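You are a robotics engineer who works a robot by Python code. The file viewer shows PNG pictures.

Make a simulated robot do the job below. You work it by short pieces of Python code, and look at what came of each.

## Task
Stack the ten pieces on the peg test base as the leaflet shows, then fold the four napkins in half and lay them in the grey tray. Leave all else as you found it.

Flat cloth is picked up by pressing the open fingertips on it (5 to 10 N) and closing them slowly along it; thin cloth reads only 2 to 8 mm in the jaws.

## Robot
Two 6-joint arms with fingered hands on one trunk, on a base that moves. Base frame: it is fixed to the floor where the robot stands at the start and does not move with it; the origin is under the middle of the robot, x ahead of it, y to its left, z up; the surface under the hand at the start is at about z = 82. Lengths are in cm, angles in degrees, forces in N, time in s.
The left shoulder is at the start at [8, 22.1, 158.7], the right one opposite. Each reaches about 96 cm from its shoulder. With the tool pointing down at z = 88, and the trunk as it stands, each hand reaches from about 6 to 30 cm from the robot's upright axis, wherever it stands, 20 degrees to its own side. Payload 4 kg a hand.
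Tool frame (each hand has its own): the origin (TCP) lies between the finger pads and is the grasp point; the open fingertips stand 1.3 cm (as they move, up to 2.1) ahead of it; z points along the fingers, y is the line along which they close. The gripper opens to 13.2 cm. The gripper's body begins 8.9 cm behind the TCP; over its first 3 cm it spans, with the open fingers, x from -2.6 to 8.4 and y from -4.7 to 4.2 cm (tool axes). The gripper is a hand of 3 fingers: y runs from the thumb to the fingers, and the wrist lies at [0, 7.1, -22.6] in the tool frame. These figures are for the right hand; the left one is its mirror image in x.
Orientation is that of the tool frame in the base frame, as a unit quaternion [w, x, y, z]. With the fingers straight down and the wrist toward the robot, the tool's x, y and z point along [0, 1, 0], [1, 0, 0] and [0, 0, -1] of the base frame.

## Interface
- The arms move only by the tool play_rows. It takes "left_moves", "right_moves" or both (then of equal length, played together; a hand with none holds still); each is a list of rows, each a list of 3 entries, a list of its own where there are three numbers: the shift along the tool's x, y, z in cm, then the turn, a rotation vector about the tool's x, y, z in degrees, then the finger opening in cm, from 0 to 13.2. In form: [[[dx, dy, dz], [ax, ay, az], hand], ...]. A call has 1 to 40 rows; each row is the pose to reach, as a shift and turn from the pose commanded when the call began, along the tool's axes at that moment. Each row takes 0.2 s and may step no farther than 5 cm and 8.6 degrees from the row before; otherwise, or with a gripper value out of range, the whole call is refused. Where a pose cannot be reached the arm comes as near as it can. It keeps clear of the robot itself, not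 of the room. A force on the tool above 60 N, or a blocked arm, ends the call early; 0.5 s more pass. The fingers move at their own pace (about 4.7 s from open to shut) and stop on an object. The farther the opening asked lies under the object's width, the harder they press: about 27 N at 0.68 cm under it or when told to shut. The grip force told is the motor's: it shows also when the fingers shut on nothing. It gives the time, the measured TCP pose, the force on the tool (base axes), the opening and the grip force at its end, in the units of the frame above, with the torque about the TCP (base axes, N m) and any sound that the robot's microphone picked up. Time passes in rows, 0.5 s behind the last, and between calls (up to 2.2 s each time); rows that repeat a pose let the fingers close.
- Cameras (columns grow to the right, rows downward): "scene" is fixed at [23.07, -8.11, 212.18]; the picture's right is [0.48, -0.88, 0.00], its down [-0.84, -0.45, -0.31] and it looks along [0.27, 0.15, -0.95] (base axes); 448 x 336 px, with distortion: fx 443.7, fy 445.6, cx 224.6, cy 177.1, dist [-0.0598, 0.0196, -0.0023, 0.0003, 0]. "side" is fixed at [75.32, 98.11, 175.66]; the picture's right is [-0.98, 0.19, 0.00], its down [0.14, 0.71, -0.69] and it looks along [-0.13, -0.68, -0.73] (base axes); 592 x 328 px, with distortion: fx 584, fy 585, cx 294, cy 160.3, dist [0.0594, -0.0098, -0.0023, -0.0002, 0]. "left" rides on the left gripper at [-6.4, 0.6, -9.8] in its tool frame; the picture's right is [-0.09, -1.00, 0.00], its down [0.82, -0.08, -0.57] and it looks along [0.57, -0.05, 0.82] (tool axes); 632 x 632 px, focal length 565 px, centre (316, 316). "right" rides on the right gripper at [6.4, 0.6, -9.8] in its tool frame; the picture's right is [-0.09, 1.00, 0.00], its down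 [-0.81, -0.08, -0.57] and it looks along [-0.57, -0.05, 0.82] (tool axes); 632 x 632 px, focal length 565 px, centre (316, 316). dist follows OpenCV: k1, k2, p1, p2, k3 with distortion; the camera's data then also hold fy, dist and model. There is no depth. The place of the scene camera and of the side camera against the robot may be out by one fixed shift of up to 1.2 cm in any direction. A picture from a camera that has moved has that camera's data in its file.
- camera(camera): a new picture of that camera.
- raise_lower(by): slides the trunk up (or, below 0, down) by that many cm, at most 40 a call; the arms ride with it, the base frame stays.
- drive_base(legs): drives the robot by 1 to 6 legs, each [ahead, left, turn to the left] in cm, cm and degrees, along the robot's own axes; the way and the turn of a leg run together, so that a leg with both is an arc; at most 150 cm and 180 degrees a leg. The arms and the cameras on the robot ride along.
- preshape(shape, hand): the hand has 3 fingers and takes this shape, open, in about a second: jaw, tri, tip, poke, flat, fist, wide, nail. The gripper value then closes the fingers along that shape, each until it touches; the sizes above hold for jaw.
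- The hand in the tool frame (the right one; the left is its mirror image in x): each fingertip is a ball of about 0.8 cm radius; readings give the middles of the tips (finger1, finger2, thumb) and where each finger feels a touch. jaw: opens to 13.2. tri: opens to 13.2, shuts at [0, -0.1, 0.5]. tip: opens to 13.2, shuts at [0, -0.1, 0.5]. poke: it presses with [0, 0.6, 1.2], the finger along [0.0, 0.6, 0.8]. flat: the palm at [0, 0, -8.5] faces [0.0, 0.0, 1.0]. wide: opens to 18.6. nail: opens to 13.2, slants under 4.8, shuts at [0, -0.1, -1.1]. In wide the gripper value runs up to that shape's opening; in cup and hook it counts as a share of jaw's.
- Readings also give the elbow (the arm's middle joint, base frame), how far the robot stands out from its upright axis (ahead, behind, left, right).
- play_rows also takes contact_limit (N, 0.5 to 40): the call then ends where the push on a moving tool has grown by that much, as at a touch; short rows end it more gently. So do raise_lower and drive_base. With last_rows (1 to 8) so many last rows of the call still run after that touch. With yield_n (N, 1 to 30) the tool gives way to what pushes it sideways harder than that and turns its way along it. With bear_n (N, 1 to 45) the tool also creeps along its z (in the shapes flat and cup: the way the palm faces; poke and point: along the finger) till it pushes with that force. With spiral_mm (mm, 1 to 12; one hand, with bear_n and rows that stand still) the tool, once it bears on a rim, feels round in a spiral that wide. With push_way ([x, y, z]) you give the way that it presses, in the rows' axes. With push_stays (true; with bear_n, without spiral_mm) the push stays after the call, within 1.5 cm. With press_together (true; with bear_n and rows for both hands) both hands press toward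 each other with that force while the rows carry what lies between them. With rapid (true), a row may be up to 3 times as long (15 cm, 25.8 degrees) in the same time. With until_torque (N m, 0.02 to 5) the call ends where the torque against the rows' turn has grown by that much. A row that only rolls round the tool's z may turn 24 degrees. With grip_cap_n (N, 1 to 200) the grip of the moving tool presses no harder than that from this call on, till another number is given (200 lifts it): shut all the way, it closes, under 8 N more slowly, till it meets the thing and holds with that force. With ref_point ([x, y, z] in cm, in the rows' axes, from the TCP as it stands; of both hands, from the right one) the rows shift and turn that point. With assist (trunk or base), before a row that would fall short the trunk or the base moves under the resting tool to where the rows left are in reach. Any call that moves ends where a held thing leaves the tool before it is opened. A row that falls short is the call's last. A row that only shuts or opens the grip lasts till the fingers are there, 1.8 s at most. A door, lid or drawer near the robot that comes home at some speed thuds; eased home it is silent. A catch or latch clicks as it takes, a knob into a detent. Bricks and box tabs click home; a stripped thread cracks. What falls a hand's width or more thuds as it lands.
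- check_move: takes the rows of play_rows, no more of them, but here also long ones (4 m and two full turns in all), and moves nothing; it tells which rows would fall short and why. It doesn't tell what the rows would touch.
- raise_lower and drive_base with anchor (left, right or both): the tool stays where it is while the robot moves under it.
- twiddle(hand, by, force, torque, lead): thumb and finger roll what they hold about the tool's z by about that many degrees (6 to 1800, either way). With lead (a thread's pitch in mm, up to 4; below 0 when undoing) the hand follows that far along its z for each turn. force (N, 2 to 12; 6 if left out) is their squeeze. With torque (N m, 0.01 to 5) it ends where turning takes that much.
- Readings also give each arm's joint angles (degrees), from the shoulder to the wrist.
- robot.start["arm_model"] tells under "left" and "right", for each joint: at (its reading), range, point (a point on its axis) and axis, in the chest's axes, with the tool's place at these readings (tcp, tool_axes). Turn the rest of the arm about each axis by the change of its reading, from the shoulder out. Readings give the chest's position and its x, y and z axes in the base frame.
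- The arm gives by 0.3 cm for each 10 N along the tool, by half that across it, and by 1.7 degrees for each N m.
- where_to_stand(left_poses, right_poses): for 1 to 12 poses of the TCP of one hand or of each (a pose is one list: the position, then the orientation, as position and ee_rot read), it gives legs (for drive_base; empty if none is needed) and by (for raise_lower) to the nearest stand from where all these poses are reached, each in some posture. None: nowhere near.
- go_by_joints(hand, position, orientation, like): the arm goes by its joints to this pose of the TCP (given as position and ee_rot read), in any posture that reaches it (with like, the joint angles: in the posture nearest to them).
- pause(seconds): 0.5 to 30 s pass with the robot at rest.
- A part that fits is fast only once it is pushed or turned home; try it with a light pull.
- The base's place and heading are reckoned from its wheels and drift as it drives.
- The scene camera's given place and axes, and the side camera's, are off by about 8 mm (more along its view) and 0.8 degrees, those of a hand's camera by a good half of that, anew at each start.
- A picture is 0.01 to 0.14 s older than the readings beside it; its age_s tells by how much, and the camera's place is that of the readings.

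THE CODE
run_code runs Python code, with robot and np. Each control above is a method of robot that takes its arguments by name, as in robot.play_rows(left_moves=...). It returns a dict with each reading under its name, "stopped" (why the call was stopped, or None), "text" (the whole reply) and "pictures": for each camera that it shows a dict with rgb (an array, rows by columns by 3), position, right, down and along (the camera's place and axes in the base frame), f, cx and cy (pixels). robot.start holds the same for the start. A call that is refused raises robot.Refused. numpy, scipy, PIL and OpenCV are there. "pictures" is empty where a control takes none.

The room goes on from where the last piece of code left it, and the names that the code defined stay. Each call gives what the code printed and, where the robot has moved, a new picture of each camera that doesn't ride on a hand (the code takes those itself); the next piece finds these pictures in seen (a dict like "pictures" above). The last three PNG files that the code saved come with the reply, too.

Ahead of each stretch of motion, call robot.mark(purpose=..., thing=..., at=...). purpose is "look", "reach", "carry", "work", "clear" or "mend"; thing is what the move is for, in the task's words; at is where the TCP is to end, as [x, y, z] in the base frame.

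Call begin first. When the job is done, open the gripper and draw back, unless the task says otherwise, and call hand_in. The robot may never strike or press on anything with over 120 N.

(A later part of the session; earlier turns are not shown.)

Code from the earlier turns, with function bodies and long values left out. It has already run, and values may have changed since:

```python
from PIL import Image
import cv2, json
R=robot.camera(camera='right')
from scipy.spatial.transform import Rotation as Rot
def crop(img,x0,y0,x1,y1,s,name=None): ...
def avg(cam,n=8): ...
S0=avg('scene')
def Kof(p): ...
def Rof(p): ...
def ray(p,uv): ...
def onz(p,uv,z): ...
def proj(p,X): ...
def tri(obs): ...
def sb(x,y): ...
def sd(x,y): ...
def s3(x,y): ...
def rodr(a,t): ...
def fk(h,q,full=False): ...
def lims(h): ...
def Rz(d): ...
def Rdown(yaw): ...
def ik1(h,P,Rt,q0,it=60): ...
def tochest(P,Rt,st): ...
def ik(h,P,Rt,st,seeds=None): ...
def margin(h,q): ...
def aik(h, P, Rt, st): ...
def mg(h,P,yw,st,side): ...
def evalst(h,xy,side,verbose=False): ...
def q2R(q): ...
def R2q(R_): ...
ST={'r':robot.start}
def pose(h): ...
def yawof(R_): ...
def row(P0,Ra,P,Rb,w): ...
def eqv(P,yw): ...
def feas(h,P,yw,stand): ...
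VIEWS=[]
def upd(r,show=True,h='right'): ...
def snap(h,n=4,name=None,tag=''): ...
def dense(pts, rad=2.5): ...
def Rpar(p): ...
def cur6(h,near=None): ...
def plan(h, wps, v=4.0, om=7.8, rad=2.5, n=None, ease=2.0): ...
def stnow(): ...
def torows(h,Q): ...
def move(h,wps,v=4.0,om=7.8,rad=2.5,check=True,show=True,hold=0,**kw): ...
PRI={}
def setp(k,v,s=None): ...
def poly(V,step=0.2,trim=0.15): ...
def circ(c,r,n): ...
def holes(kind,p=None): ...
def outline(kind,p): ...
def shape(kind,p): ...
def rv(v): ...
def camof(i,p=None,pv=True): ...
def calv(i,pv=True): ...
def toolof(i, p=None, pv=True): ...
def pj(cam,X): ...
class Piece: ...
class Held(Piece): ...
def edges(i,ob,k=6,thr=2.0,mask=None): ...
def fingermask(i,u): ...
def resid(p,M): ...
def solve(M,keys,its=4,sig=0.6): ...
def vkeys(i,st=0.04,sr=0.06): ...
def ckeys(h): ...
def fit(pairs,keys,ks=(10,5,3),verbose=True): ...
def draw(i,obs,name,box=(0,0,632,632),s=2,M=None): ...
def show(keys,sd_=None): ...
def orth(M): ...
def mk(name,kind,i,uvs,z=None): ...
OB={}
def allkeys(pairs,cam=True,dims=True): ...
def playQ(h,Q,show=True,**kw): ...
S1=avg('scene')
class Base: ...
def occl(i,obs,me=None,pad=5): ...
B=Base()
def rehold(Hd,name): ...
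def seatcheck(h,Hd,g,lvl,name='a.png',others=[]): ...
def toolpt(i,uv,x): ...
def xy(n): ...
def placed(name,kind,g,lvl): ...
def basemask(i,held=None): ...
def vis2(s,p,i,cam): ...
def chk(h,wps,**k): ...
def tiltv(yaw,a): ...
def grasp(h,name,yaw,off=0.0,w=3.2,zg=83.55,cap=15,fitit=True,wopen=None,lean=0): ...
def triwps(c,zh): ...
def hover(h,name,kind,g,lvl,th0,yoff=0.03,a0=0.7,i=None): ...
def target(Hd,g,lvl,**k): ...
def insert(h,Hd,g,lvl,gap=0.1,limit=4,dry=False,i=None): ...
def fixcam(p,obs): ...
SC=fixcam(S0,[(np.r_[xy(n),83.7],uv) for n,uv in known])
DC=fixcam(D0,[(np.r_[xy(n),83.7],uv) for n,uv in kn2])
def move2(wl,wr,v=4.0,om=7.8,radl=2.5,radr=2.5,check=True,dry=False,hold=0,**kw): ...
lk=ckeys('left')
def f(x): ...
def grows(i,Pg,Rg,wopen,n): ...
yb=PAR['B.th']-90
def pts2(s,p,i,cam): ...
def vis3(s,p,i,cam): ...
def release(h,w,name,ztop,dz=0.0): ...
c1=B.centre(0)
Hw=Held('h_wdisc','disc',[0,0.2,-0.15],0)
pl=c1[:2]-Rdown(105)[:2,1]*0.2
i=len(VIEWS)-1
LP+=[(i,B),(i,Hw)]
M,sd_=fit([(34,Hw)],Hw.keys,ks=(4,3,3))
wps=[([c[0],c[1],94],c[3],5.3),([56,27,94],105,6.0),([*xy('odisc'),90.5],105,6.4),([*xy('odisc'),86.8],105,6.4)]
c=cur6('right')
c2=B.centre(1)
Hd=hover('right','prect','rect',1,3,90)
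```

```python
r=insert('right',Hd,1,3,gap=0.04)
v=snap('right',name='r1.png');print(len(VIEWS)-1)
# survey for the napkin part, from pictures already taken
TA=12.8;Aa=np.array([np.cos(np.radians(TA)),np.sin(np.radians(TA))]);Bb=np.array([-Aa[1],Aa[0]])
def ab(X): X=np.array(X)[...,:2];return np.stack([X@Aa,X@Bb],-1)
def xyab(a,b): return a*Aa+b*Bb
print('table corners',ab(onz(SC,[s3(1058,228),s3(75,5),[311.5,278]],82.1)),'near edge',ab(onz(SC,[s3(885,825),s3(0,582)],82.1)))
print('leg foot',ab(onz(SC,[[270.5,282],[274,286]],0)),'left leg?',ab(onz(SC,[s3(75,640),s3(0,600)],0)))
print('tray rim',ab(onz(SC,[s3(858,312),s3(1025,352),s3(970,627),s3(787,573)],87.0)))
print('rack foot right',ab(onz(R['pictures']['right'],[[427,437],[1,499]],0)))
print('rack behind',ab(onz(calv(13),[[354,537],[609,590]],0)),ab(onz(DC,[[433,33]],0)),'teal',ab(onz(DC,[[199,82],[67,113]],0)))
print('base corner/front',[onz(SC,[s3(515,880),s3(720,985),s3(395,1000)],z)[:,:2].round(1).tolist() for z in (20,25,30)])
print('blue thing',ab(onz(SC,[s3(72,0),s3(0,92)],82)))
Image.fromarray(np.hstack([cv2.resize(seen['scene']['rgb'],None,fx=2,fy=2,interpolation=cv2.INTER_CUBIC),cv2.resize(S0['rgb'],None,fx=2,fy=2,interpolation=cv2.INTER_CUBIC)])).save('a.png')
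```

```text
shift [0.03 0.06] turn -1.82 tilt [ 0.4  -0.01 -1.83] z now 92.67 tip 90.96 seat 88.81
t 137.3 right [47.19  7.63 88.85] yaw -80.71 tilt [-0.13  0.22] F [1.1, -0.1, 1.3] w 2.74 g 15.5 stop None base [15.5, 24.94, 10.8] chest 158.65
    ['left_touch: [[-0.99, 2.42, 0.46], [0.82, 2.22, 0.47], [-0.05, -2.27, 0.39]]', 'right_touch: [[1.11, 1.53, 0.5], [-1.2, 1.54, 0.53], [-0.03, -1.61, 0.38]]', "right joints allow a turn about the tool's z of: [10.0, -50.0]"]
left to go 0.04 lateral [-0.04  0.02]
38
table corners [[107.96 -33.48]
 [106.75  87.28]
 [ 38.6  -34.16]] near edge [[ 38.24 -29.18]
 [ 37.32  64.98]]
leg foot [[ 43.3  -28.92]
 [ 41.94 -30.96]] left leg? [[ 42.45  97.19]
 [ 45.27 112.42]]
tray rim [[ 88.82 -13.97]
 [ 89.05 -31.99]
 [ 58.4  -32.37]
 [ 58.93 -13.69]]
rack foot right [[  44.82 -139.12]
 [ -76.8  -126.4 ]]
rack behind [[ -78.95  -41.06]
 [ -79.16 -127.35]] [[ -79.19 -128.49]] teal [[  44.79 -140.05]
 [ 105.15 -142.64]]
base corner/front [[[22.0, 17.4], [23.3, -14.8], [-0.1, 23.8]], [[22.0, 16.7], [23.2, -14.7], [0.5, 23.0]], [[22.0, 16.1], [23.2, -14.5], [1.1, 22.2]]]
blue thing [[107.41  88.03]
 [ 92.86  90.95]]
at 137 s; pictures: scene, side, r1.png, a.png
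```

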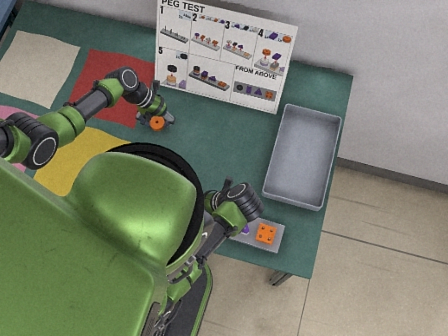

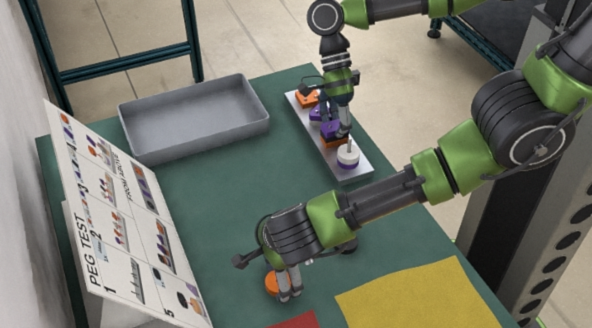

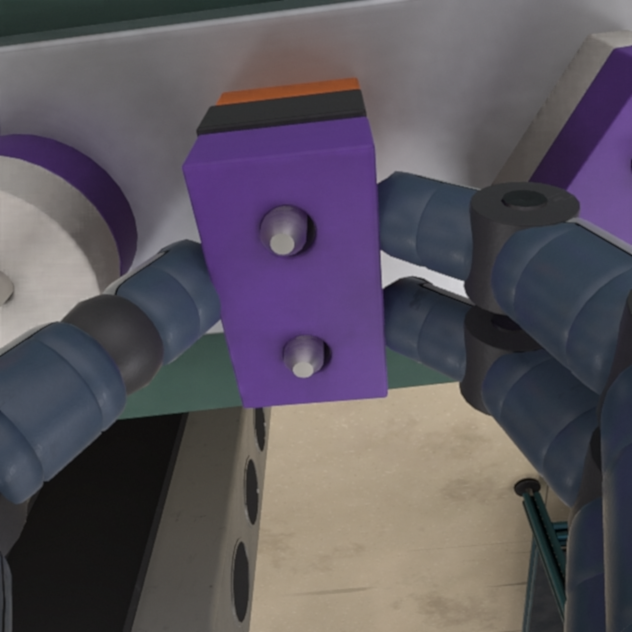

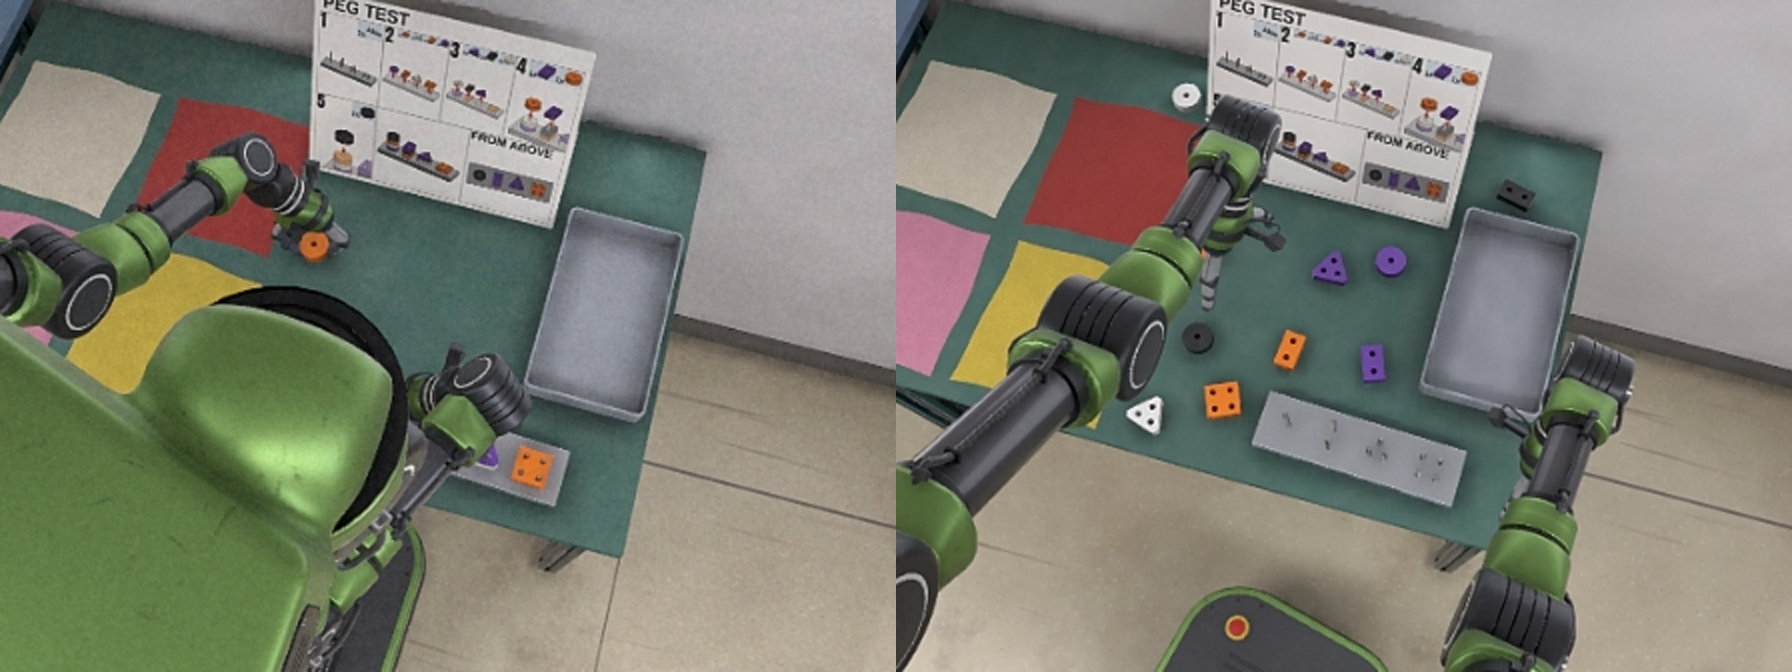

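```python
def Rab(yaw,la=0,lb=0):
    # yaw in table axes; la: fingers point toward +a by la degrees; lb: toward +b
    return Rz(TA)@Rot.from_rotvec(np.radians([lb,-la,0])).as_matrix()@Rdown(yaw)
def P3(a,b,z): return np.r_[xyab(a,b),z]
def stab(a,b,hd,z): return (*xyab(a,b),hd+TA,z)
def links(h,q,st):
    p,r,pts,axs=fk(h,q,True);x,y,hd,z=st;Rb=Rz(hd);c=np.array([x,y,0])+Rb@np.array([0.54,0,z])
    w=lambda X:c+Rb@X
    s=1 if h=='right' else -1
    return [(w(pts[1]),w(pts[2]),7.5),(w(pts[2]),w(pts[4]),5.5),(w(pts[4]-4*axs[4]),w(pts[4]+4*axs[4]),5.5),(w(pts[4]),w(p+r@[0,0,-11]),5),(w(p+r@[0,0,-11]),w(p+r@[0,0,-3]),4.5),(w(p+r@[0,0,-11]),w(p+r@[s*7,0.6,-10.5]),2.2)]
TT=np.linspace(0,1,7)[:,None]
def armgap(La,Lb):
    A=np.vstack([a+(b-a)*TT for a,b,r in La]);ra=np.repeat([r for a,b,r in La],7);Bq=np.vstack([a+(b-a)*TT for a,b,r in Lb]);rb=np.repeat([r for a,b,r in Lb],7)
    return (np.linalg.norm(A[:,None]-Bq[None],axis=2)-ra[:,None]-rb[None]).min()
def qm(h,P,Rt,st,side):
    q=aik(h,P,Rt,st)
    if q is None: return -99,None
    if np.sign(q[5])*(1 if h=='left' else -1)!=side and abs(q[5])>40: return -50,None
    return min(margin(h,q),-q[4]-10,q[1]+24,(q[2]-28)),q
def baseok(a,b,hd):
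    Rb=Rz(hd)[:2,:2]
    for leg in ((43,-29),(43,82),(44,92),(44,105)):
        d=np.abs(Rb.T@(np.array(leg)-[a,b]))-[24.5-10,25-10]
        if np.linalg.norm(np.maximum(d,0))-10<5.5: return False
    return max((np.array([a,b])+Rb@np.array([-4,s*15]))[0] for s in(1,-1))<33
def score(case,poses,st,gap=True):
    m=99;g=99
    for (ac,b,z,la,lb) in poses:
        al,ar=(ac-10.5,ac+10.5) if case==1 else (ac+10.5,ac-10.5)
        ml,ql=qm('left',P3(al,b,z),Rab(90,la,lb),st,1)
        if ml<0: return ml,0
        mr,qr=qm('right',P3(ar,b,z),Rab(-90,la,lb),st,-1)
        if mr<0: return mr,0
        m=min(m,ml,mr)
        if gap: g=min(g,armgap(links('left',ql,st),links('right',qr,st)))
    return m,g
import itertools
tasks={'yellow':[(52.5,43,83.4,0,0),(52.5,43,86,0,0)],'red':[(80,42,83.4,0,0),(80,42,86,0,0)],'pink':[(52,72,83.4,0,0),(52,72,86,0,0)],'beige':[(81,72,83.4,0,0),(81,72,86,0,0)],
'tray0':[(73.7,-17,98,0,0),(73.7,-29,84.5,0,0)],'tray0r':[(73.7,-29,98,0,0),(73.7,-17,84.5,0,0)],'tray15':[(73.7,-17,98,15,0),(73.7,-29,84.5,15,0)]}
for nm,poses in tasks.items():
  for case in (1,2):
    res=[]
    for a,b,hd in itertools.product(range(0,38,4),np.arange(-36,37,6)+poses[0][1],range(-45,46,15)):
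        if not baseok(a,b,hd): continue
        for z in (158,150,143,136,129):
            m,_=score(case,poses,stab(a,b,hd,z),gap=False)
            if m>3: res.append((round(m),a,int(b),hd,z))
    res.sort(reverse=True);out=[]
    for r_ in res[:150]:
        g=score(case,poses,stab(*r_[1:]))[1]
        if g>1.5: out.append((*r_,round(g,1)))
    print(nm,case,len(res),out[:4],'| hd0:',[o for o in out if o[3]==0][:2])
```

```text
yellow 1 819 [(36, 0, 37, 30, 150, np.float64(6.1)), (33, 0, 43, 30, 150, np.float64(4.1)), (32, 4, 37, 30, 150, np.float64(6.6)), (31, 4, 49, 15, 150, np.float64(3.6))] | hd0: [(26, 4, 55, 0, 150, np.float64(2.5)), (26, 0, 55, 0, 143, np.float64(2.1))]
yellow 2 899 [(36, 0, 49, -30, 150, np.float64(6.1)), (33, 0, 43, -30, 150, np.float64(4.1)), (32, 4, 49, -30, 150, np.float64(6.6)), (31, 4, 37, -15, 150, np.float64(3.6))] | hd0: [(27, 0, 37, 0, 143, np.float64(4.3)), (26, 16, 25, 0, 158, np.float64(1.7))]
red 1 313 [(36, 28, 36, 30, 150, np.float64(6.2)), (34, 28, 42, 30, 150, np.float64(4.2)), (31, 28, 48, 15, 150, np.float64(3.4)), (31, 28, 30, 30, 150, np.float64(6.9))] | hd0: [(26, 28, 48, 0, 143, np.float64(4.4)), (24, 24, 48, 0, 136, np.float64(4.2))]
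red 2 387 [(36, 28, 48, -30, 150, np.float64(6.1)), (34, 28, 42, -30, 150, np.float64(4.1)), (31, 28, 54, -30, 150, np.float64(6.8)), (31, 28, 36, -15, 150, np.float64(3.4))] | hd0: [(27, 32, 30, 0, 150, np.float64(2.5)), (26, 28, 36, 0, 143, np.float64(4.4))]
pink 1 626 [(36, 0, 66, 30, 150, np.float64(6.2)), (34, 0, 72, 30, 150, np.float64(4.2)), (31, 4, 66, 30, 150, np.float64(6.7)), (31, 0, 78, 15, 150, np.float64(3.4))] | hd0: [(27, 4, 84, 0, 150, np.float64(2.5)), (26, 12, 90, 0, 158, np.float64(1.9))]
pink 2 633 [(36, 0, 78, -30, 150, np.float64(6.1)), (34, 0, 72, -30, 150, np.float64(4.1)), (31, 4, 78, -30, 150, np.float64(6.6)), (31, 0, 84, -30, 150, np.float64(6.8))] | hd0: [(27, 4, 60, 0, 150, np.float64(2.5)), (26, 16, 54, 0, 158, np.float64(1.7))]
beige 1 61 [(25, 16, 66, 30, 136, np.float64(5.1)), (23, 24, 54, 45, 143, np.float64(6.9)), (23, 20, 60, 30, 143, np.float64(6.9)), (22, 20, 60, 45, 136, np.float64(5.3))] | hd0: []
beige 2 73 [] | hd0: []
tray0 1 42 [(12, 8, -35, 30, 143, np.float64(5.0)), (9, 4, -35, 30, 136, np.float64(4.6)), (8, 8, -23, 15, 136, np.float64(2.7)), (8, 8, -29, 30, 136, np.float64(3.6))] | hd0: [(6, 12, -17, 0, 136, np.float64(2.0))]
tray0 2 61 [(18, 20, -5, -45, 150, np.float64(5.7)), (15, 24, -5, -45, 150, np.float64(5.9)), (14, 16, -11, -30, 143, np.float64(3.6)), (14, 12, -17, -30, 143, np.float64(1.7))] | hd0: []
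tray0r 1 53 [(12, 8, -35, 30, 136, np.float64(2.7)), (9, 16, -47, 45, 143, np.float64(6.1)), (9, 12, -41, 45, 136, np.float64(2.7)), (7, 24, -53, 45, 150, np.float64(6.9))] | hd0: []
tray0r 2 57 [(13, 16, -11, -30, 150, np.float64(5.7)), (13, 12, -23, -15, 143, np.float64(3.0)), (12, 12, -17, -30, 143, np.float64(3.5)), (11, 8, -11, -30, 143, np.float64(5.0))] | hd0: [(6, 12, -29, 0, 136, np.float64(2.0))]
tray15 1 271 [(23, 8, -23, 15, 143, np.float64(2.9)), (23, 8, -29, 30, 143, np.float64(3.6)), (21, 12, -41, 30, 150, np.float64(6.6)), (19, 8, -29, 15, 143, np.float64(4.9))] | hd0: [(18, 12, -17, 0, 143, np.float64(2.3)), (16, 8, -17, 0, 136, np.float64(1.7))]
tray15 2 257 [(27, 20, -5, -45, 150, np.float64(5.3)), (25, 20, -5, -30, 150, np.float64(6.5)), (25, 16, -11, -30, 150, np.float64(4.8)), (25, 16, -11, -45, 150, np.float64(3.1))] | hd0: []
at 137 s; pictures: none, as the robot has not moved
```

```python
placed('prect','rect',1,3)
c=release('right',3.8,'purple bar',93)
robot.mark(purpose='clear',thing='purple bar',at=[68,6,95])
r=move('right',[([c[0],c[1],92.6],c[3],3.8),([68,6,95],-95,5.0)],rad=2)
c=cur6('left');robot.mark(purpose='carry',thing='orange disc',at=[float(c1[0]),float(c1[1]),88.9])
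pl=c1[:2]-Rdown(105)[:2,1]*0.12
r=move('left',[([c[0],c[1],88],c[3],None),([51,22,94.2],105,None),([pl[0],pl[1],94.0],105,None)],rad=[3,5])
v=snap('left',name='l1.png');print(len(VIEWS)-1)
Hd=hover('left','odisc','disc',0,3,0,yoff=0.12)
```

```text
t 138.4 right [47.17  7.6  88.82] yaw -80.71 tilt [-0.13  0.22] F [0.9, -0.2, 0.8] w 3.64 g 0.0 stop None base [15.5, 24.94, 10.8] chest 158.65
    ['left_mean force: [1.01, -0.38, -0.23]', 'left_touch: [[-0.93, 2.42, 0.49], [0.9, 2.35, 0.58], [-0.12, -2.17, 0.36]]', 'right_mean force: [0.9, -0.06, 1.29]', "right joints allow a turn about the tool's z of: [10.0, -50.0]"]
t 140.8 right [67.99  5.9  95.  ] yaw -95.16 tilt [-0.21  0.35] F [-0.2, 0.2, 1.1] w 4.82 g 0.0 stop None base [15.5, 24.94, 10.8] chest 158.65
    ['left_touch: [[-0.98, 2.43, 0.47], [0.87, 2.19, 0.47], [-0.18, -2.3, 0.23]]', "right joints allow a turn about the tool's z of: [70.0, -40.0]"]
t 143.7 left [45.87 14.25 94.16] yaw 105.06 tilt [ 0.05 -0.34] F [0.7, 0.2, 0.2] w 4.25 g 14.7 stop None base [15.5, 24.94, 10.8] chest 158.65
    ['left_touch: [[-1.0, 2.4, 0.51], [0.9, 2.17, 0.48], [-0.05, -2.28, 0.3]]', "left joints allow a turn about the tool's z of: [110.0, -10.0]"]
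39
39/h_odisc:93,0.20
h_odisc.x=-0.021(0.007)  h_odisc.y=0.026(0.003)  h_odisc.z=-0.129(0.011)  h_odisc.a=0.352(0.201)  h_odisc.b=0.128(0.174)
39/base:48,0.12  39/h_odisc:93,0.20
v39.tx=0.042  v39.rx=0.009  v39.ty=0.027  v39.ry=0.007  v39.tz=0.007  v39.rz=0.029
shift [-0.01 -0.   -5.3 ] turn 0
at 144 s; pictures: scene, side, l1.png, a.png
```

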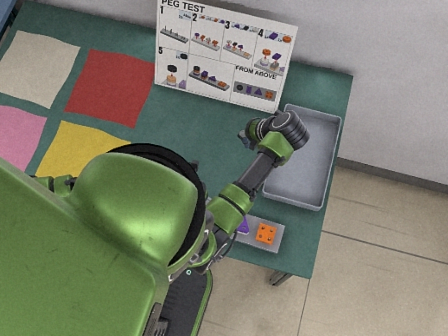

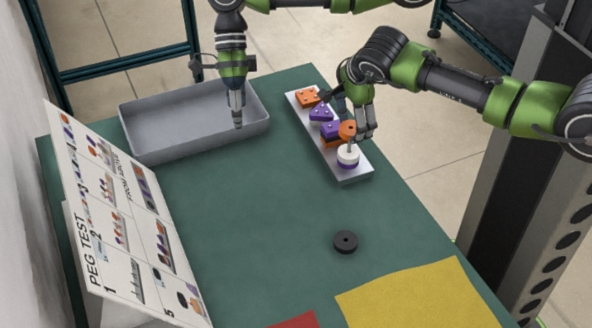

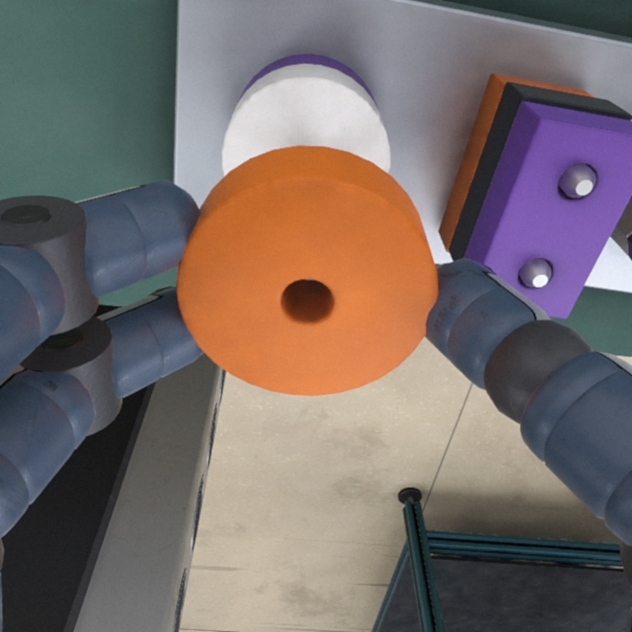

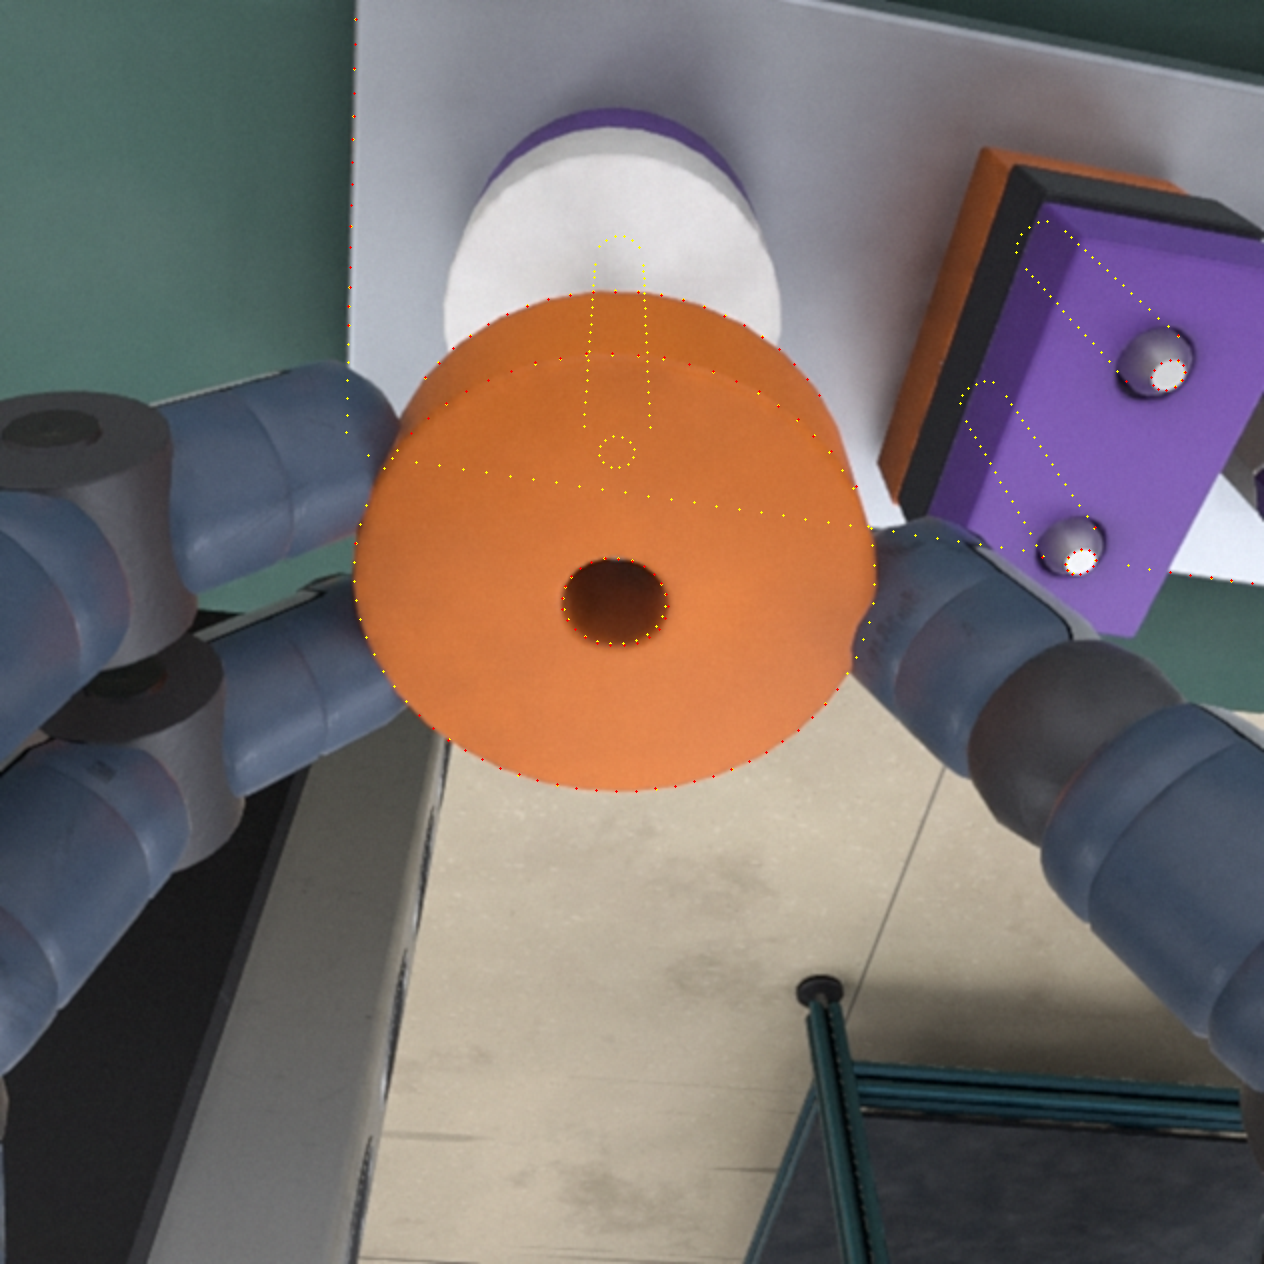

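```python
r=insert('left',Hd,0,3,gap=0.06)
v=snap('left',name='l0.png')
assert r['left_position'][2]<89.1
placed('odisc','disc',0,3)
c=release('left',5.3,'orange disc',93.5)
robot.mark(purpose='reach',thing='black disc',at=[*xy('kdisc'),83.55])
wps=[([c[0],c[1],94],c[3],5.3),([49,25,94],105,6.0),([*xy('kdisc'),90.5],105,6.4),([*xy('kdisc'),86.8],105,6.4)]
r=move('left',wps,rad=[1.5,4,3])
v=snap('left',name='l1.png');print(len(VIEWS)-1)
r=grasp('left','kdisc',105,off=-0.05,w=4.8,zg=83.55,wopen=5.8)
c=cur6('left');robot.mark(purpose='carry',thing='black disc',at=[float(c1[0]),float(c1[1]),90.5])
pl=c1[:2]-Rdown(105)[:2,1]*0.08
r=move('left',[([c[0],c[1],88],c[3],None),([48.2,23.5,94.2],105,None),([pl[0],pl[1],94.0],105,None)],rad=[3,4])
v=snap('left',name='l1.png');print(len(VIEWS)-1)
Hd=hover('left','kdisc','disc',0,4,0,yoff=0.08)
```

```text
shift [-0.01 -0.  ] turn 0.00 tilt [0.6  0.12 0.  ] z now 94.17 tip 92.62 seat 88.87
t 147.3 left [45.84 14.21 88.88] yaw 104.95 tilt [-0.24  0.08] F [0.4, -0.3, 0.1] w 4.25 g 15.2 stop None base [15.5, 24.94, 10.8] chest 158.65
    ['left_touch: [[-1.0, 2.4, 0.48], [0.87, 2.29, 0.52], [-0.13, -2.23, 0.33]]', "left joints allow a turn about the tool's z of: [180.0, -10.0]"]
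left to go 0.01 lateral [-0.06 -0.06]
t 148.5 left [45.83 14.22 88.88] yaw 104.95 tilt [-0.24  0.08] F [0.5, -0.2, 0.4] w 5.22 g 0.1 stop None base [15.5, 24.94, 10.8] chest 158.65
    ['left_mean force: [0.45, -0.24, 0.28]', 'right_mean force: [-0.01, 0.1, 0.98]', "left joints allow a turn about the tool's z of: [180.0, -10.0]"]
t 151.0 left [51.6  33.93 86.92] yaw 104.95 tilt [0.07 0.36] F [-0.4, -0.7, 0.1] w 6.37 g 0.0 stop None base [15.5, 24.94, 10.8] chest 158.65
    ["left joints allow a turn about the tool's z of: [300.0, -40.0]"]
41
41/kdisc:110,0.26
kdisc.x=51.530  kdisc.y=33.750
shift [-0.06 -0.23 -3.37] turn -0.03
t 153.1 left [51.49 33.68 83.57] yaw 105.06 tilt [ 0.36 -0.07] F [0.0, -0.6, -0.2] w 5.72 g 0.1 stop None base [15.5, 24.94, 10.8] chest 158.65
    ["left joints allow a turn about the tool's z of: [300.0, -40.0]"]
t 154.4 left [51.5  33.68 83.57] yaw 105.06 tilt [ 0.36 -0.07] F [0.0, -0.6, -0.2] w 4.18 g 15.1 stop None base [15.5, 24.94, 10.8] chest 158.65
    ['left_mean force: [-0.01, -0.65, -0.18]', 'left_touch: [[-0.92, 2.41, 0.54], [1.0, 2.29, 0.52], [-0.04, -2.4, 0.29]]', 'right_mean force: [0.0, 0.08, 0.97]', "left joints allow a turn about the tool's z of: [300.0, -40.0]"]
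[[-1.19, 2.92, 0.52], [1.19, 2.83, 0.51], [0.02, -2.9, 0.33]]
t 156.7 left [45.95 14.2  94.04] yaw 105.06 tilt [-0.21 -0.14] F [0.5, 0.3, -0.7] w 4.18 g 15.1 stop None base [15.5, 24.94, 10.8] chest 158.65
    ['left_touch: [[-0.91, 2.38, 0.58], [1.03, 2.25, 0.5], [0.02, -2.34, 0.36]]', "left joints allow a turn about the tool's z of: [110.0, -10.0]"]
42
42/h_kdisc:94,0.23
h_kdisc.x=0.024(0.007)  h_kdisc.y=0.045(0.004)  h_kdisc.z=-0.105(0.012)  h_kdisc.a=0.401(0.218)  h_kdisc.b=0.692(0.168)
42/base:47,0.13  42/h_kdisc:94,0.23
v42.tx=0.036  v42.rx=0.004  v42.ty=0.024  v42.ry=0.014  v42.tz=0.014  v42.rz=0.022
shift [-0.03  0.04 -3.56] turn 0
at 157 s; pictures: scene, side, l0.png, l1.png, a.png
```

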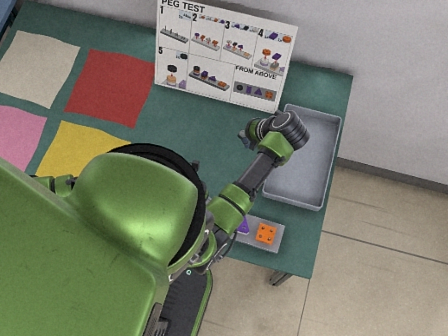

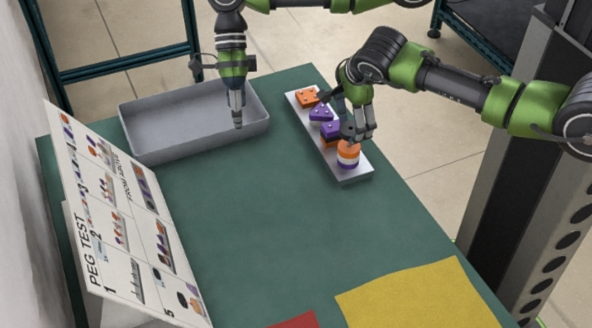

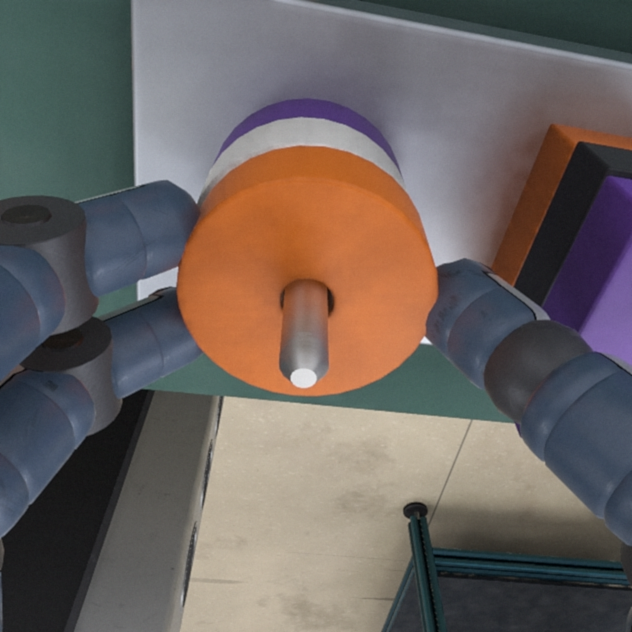

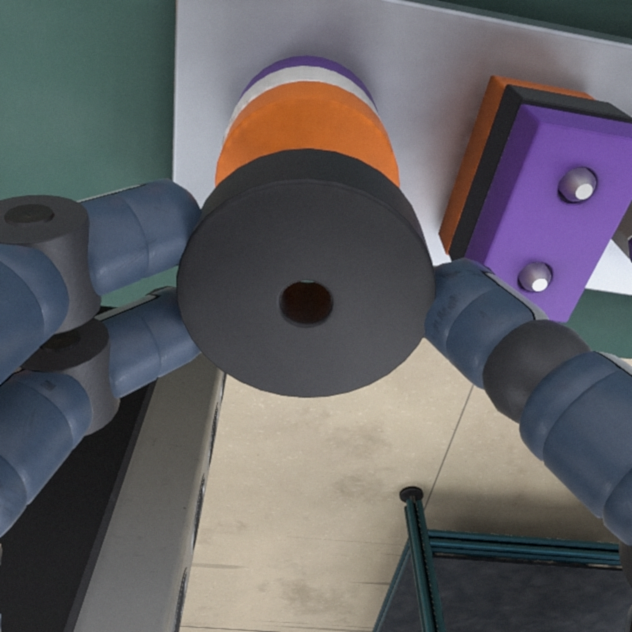

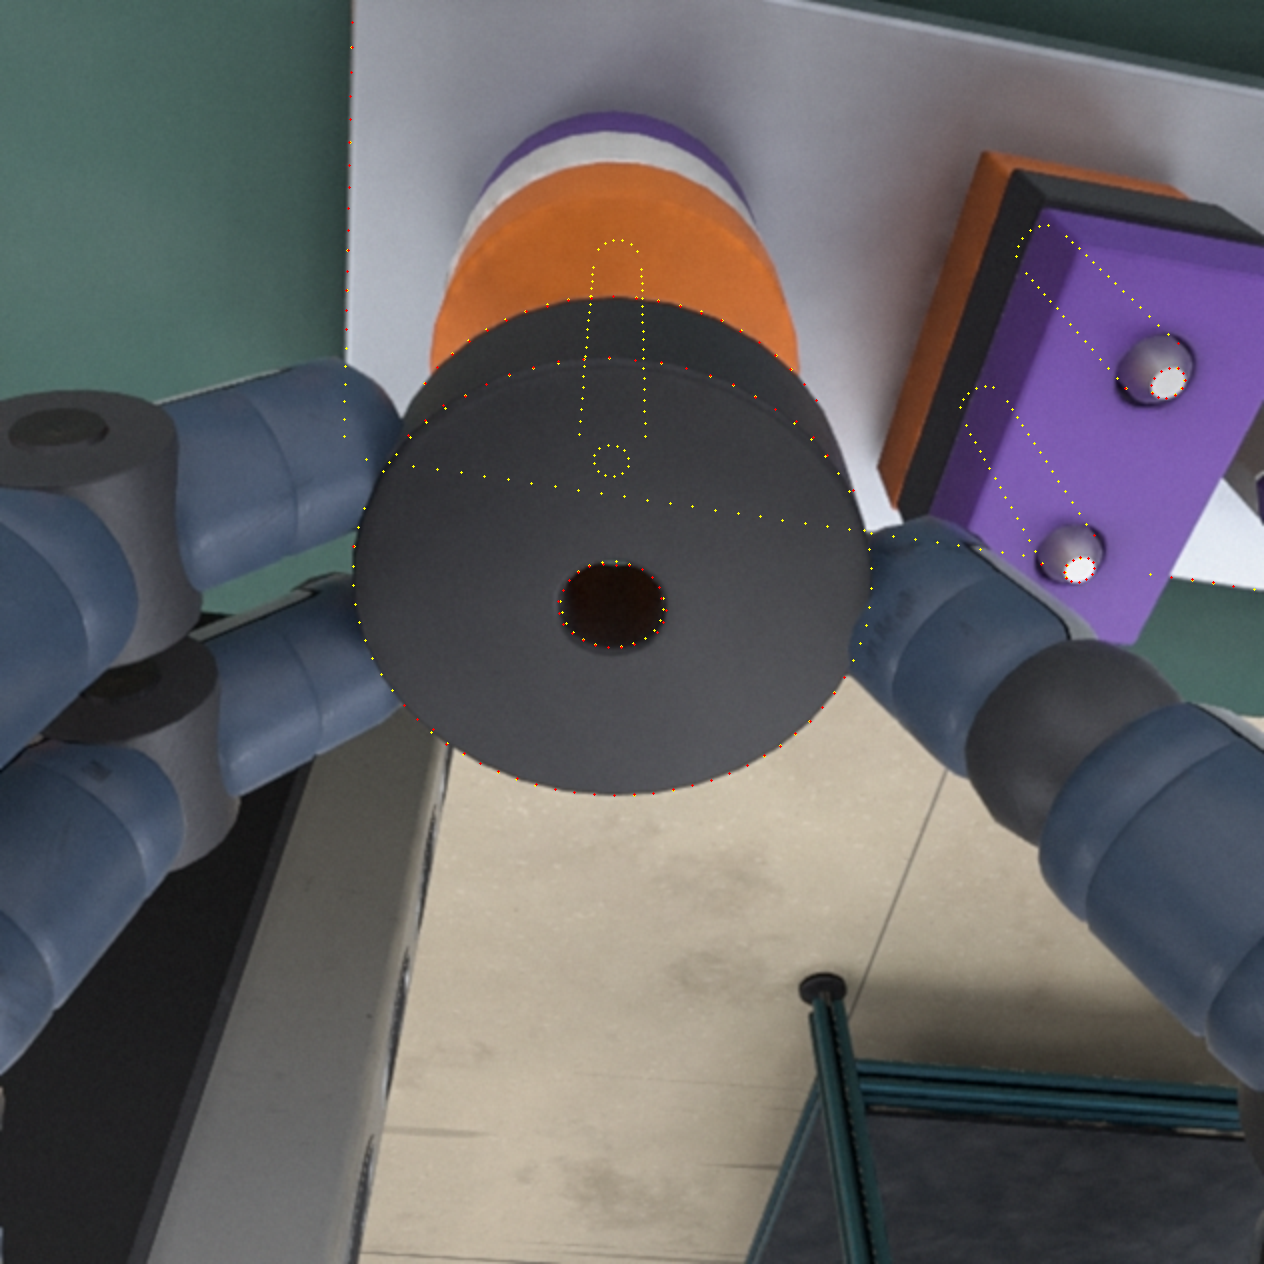

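```python
r=insert('left',Hd,0,4,gap=0.03)
v=snap('left',name='l0.png')
def rect_(p,z=82.15,a0=30,a1=112,b0=-40,b1=95,s=10):
    aa,bb=np.meshgrid(np.arange(a1,a0,-1/s),np.arange(b1,b0,-1/s),indexing='ij')
    X=np.c_[aa.reshape(-1,1)*Aa+bb.reshape(-1,1)*Bb,np.full(aa.size,z)]
    Y=(X-p['position'])@Rof(p).T;x=Y[:,0]/Y[:,2];y=Y[:,1]/Y[:,2];k=p.get('dist',np.zeros(5));r2=x*x+y*y;d=1+k[0]*r2+k[1]*r2*r2
    u=(x*d+2*k[2]*x*y+k[3]*(r2+2*x*x))*p['f']+p['cx'];w=(y*d+k[2]*(r2+2*y*y)+2*k[3]*x*y)*p.get('fy',p['f'])+p['cy']
    u[Y[:,2]<1]=-9
    im=cv2.remap(p['rgb'],u.reshape(aa.shape).astype(np.float32),w.reshape(aa.shape).astype(np.float32),cv2.INTER_CUBIC)
    return im
def grid(im,a1,b1,s,step=10):
    im=im.copy();H_,W_=im.shape[:2]
    for a in range(int(a1//step)*step,int(a1-H_/s),-step): y=int((a1-a)*s);cv2.line(im,(0,y),(12,y),(255,255,255),1);cv2.putText(im,str(a),(14,y+4),0,0.45,(255,255,255),1)
    for b in range(int(b1//step)*step,int(b1-W_/s),-step):
        x=int((b1-b)*s);cv2.putText(im,str(b),(x-8,26),0,0.45,(255,255,255),1);cv2.line(im,(x,0),(x,12),(255,255,255),1)
        for a in range(int(a1//step)*step,int(a1-H_/s),-step): cv2.drawMarker(im,(x,int((a1-a)*s)),(255,255,255),0,5,1)
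    return im
def withimg(C,p): q=dict(C);q['rgb']=p['rgb'];return q
S2=avg('scene')
ims=[rect_(withimg(SC,p),b0=20,a1=102) for p in (S0,S1,S2)]
Image.fromarray(grid(np.hstack([ims[0],ims[1]]),102,95,10)).save('a.png')
Image.fromarray(grid(np.hstack([rect_(calv(1,pv=False),b0=20,a1=102),rect_(withimg(DC,avg('side')),b0=20,a1=102)]),102,95,10)).save('b.png')
```

```text
shift [-0.03  0.04] turn 0.00 tilt [ 0.56 -0.52  0.  ] z now 94.05 tip 92.64 seat 90.49
t 159.5 left [45.93 14.29 90.47] yaw 104.59 tilt [0.27 0.61] F [0.4, 0.3, -0.7] w 4.18 g 14.4 stop None base [15.5, 24.94, 10.8] chest 158.65
    ['left_touch: [[-0.95, 2.37, 0.48], [1.0, 2.3, 0.52], [0.01, -2.29, 0.28]]', "left joints allow a turn about the tool's z of: [160.0, -10.0]"]
left to go -0.02 lateral [-0.02  0.02]
at 159 s; pictures: scene, side, l0.png, a.png, b.png
```

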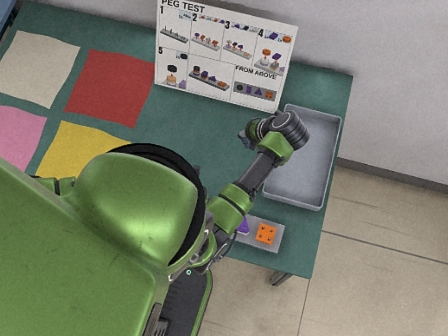

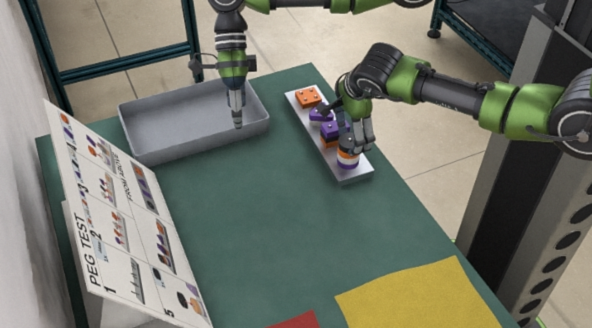

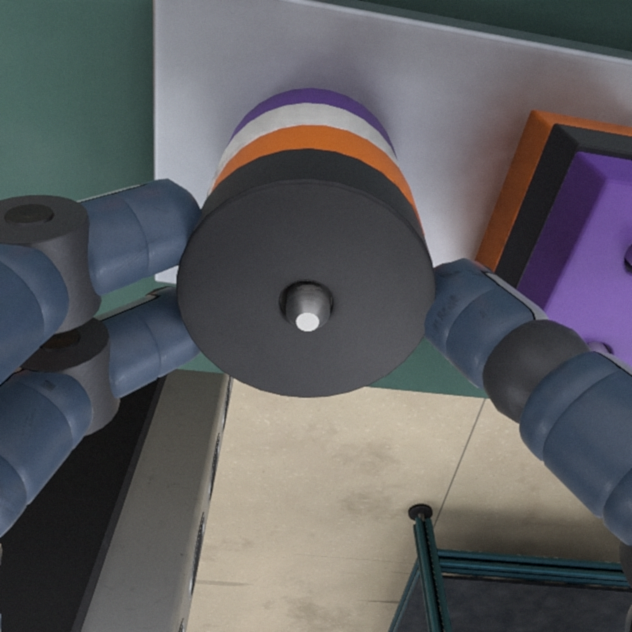

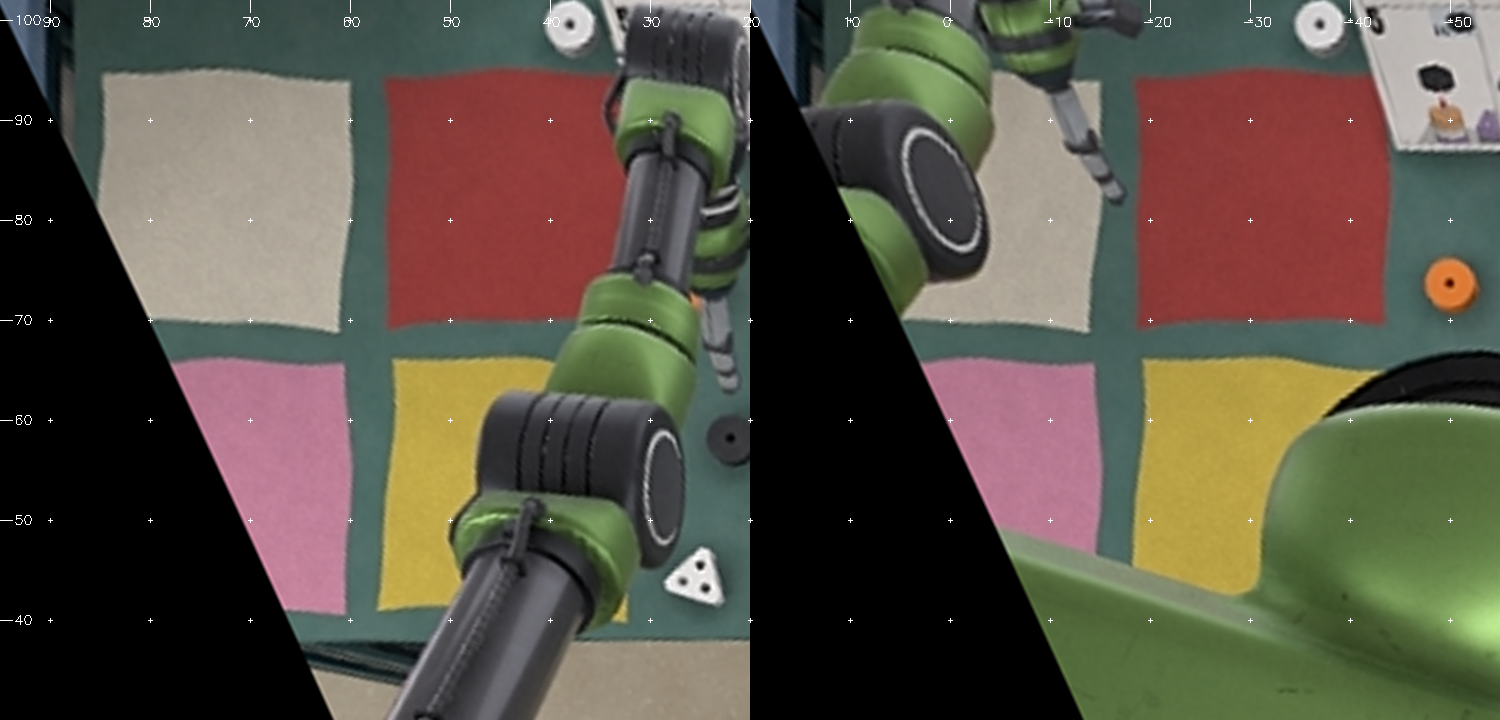

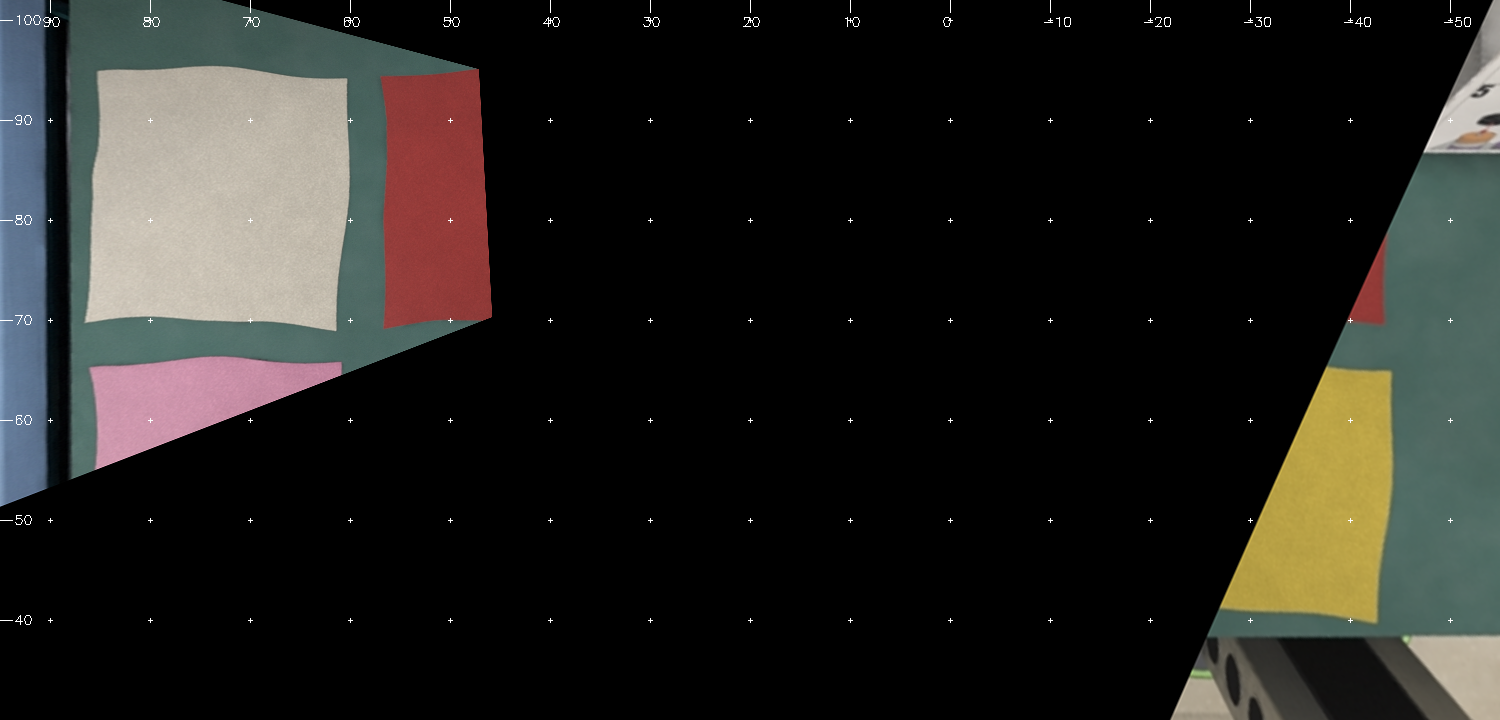

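```python
def score(poses,st,half=10.0,gap=True):
    m=99;g=99
    for (ac,b,z,la,lb) in poses:
        ml,ql=qm('left',P3(ac-half,b,z),Rab(90,la,lb),st,1)
        if ml<0: return ml,0
        mr,qr=qm('right',P3(ac+half,b,z),Rab(-90,la,lb),st,-1)
        if mr<0: return mr,0
        m=min(m,ml,mr)
        if gap: g=min(g,armgap(links('left',ql,st),links('right',qr,st)))
    return m,g
res=[]
for hd,a,b,z in itertools.product((15,20,25,30,35,40),range(4,19,2),range(-48,-17,3),range(134,152,2)):
    if not baseok(a,b,hd): continue
    poses=[(73.7,-15,103,0,0),(73.7,-16,96,0,0),(73.7,-28,84.3,0,-8),(73.7,-26,96,0,0)]
    m,_=score(poses,stab(a,b,hd,z),gap=False)
    if m>2: res.append((round(m,1),hd,a,b,z,round(score(poses,stab(a,b,hd,z))[1],1)))
res.sort(reverse=True)
for hd in (15,20,25,30,35,40): print([r_ for r_ in res if r_[1]==hd and r_[-1]>2][:4])
print(ab(ST['r']['robot x, y, heading'][:2]))
_=crop(S0['rgb'],0,180,60,230,14,'a.png')
print(proj(SC,np.array([P3(43,82,0),P3(43,82,20),P3(43,82,40),P3(43,-29,0),P3(43,-29,40)])))
```

```text
[(np.float64(9.2), 15, 8, -18, 140, np.float64(2.2)), (np.float64(7.0), 15, 8, -21, 140, np.float64(3.0)), (np.float64(5.6), 15, 10, -24, 142, np.float64(3.8)), (np.float64(5.0), 15, 8, -21, 138, np.float64(2.5))]
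[(np.float64(10.6), 20, 8, -21, 142, np.float64(2.7)), (np.float64(8.5), 20, 8, -21, 140, np.float64(2.2)), (np.float64(8.4), 20, 8, -24, 142, np.float64(3.5)), (np.float64(8.2), 20, 6, -21, 138, np.float64(2.2))]
[(np.float64(9.3), 25, 8, -24, 142, np.float64(2.9)), (np.float64(8.5), 25, 10, -30, 146, np.float64(5.2)), (np.float64(8.0), 25, 8, -24, 140, np.float64(2.4)), (np.float64(8.0), 25, 8, -27, 142, np.float64(3.7))]
[(np.float64(6.9), 30, 12, -36, 148, np.float64(5.9)), (np.float64(6.6), 30, 10, -36, 146, np.float64(5.9)), (np.float64(6.2), 30, 10, -33, 144, np.float64(5.0)), (np.float64(6.1), 30, 8, -33, 142, np.float64(4.8))]
[(np.float64(4.8), 35, 12, -39, 146, np.float64(5.9)), (np.float64(4.6), 35, 8, -36, 140, np.float64(4.6)), (np.float64(4.3), 35, 10, -36, 142, np.float64(4.9)), (np.float64(4.2), 35, 8, -33, 138, np.float64(3.3))]
[(np.float64(4.3), 40, 12, -39, 144, np.float64(5.5)), (np.float64(3.3), 40, 12, -42, 144, np.float64(5.9)), (np.float64(3.2), 40, 14, -42, 146, np.float64(5.9)), (np.float64(3.1), 40, 8, -36, 136, np.float64(3.1))]
[20.64 20.89]
[[ 52.85 220.17]
 [ 36.66 210.38]
 [ 17.16 198.54]
 [270.5  282.66]
 [280.63 273.74]]
at 159 s; pictures: a.png
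```

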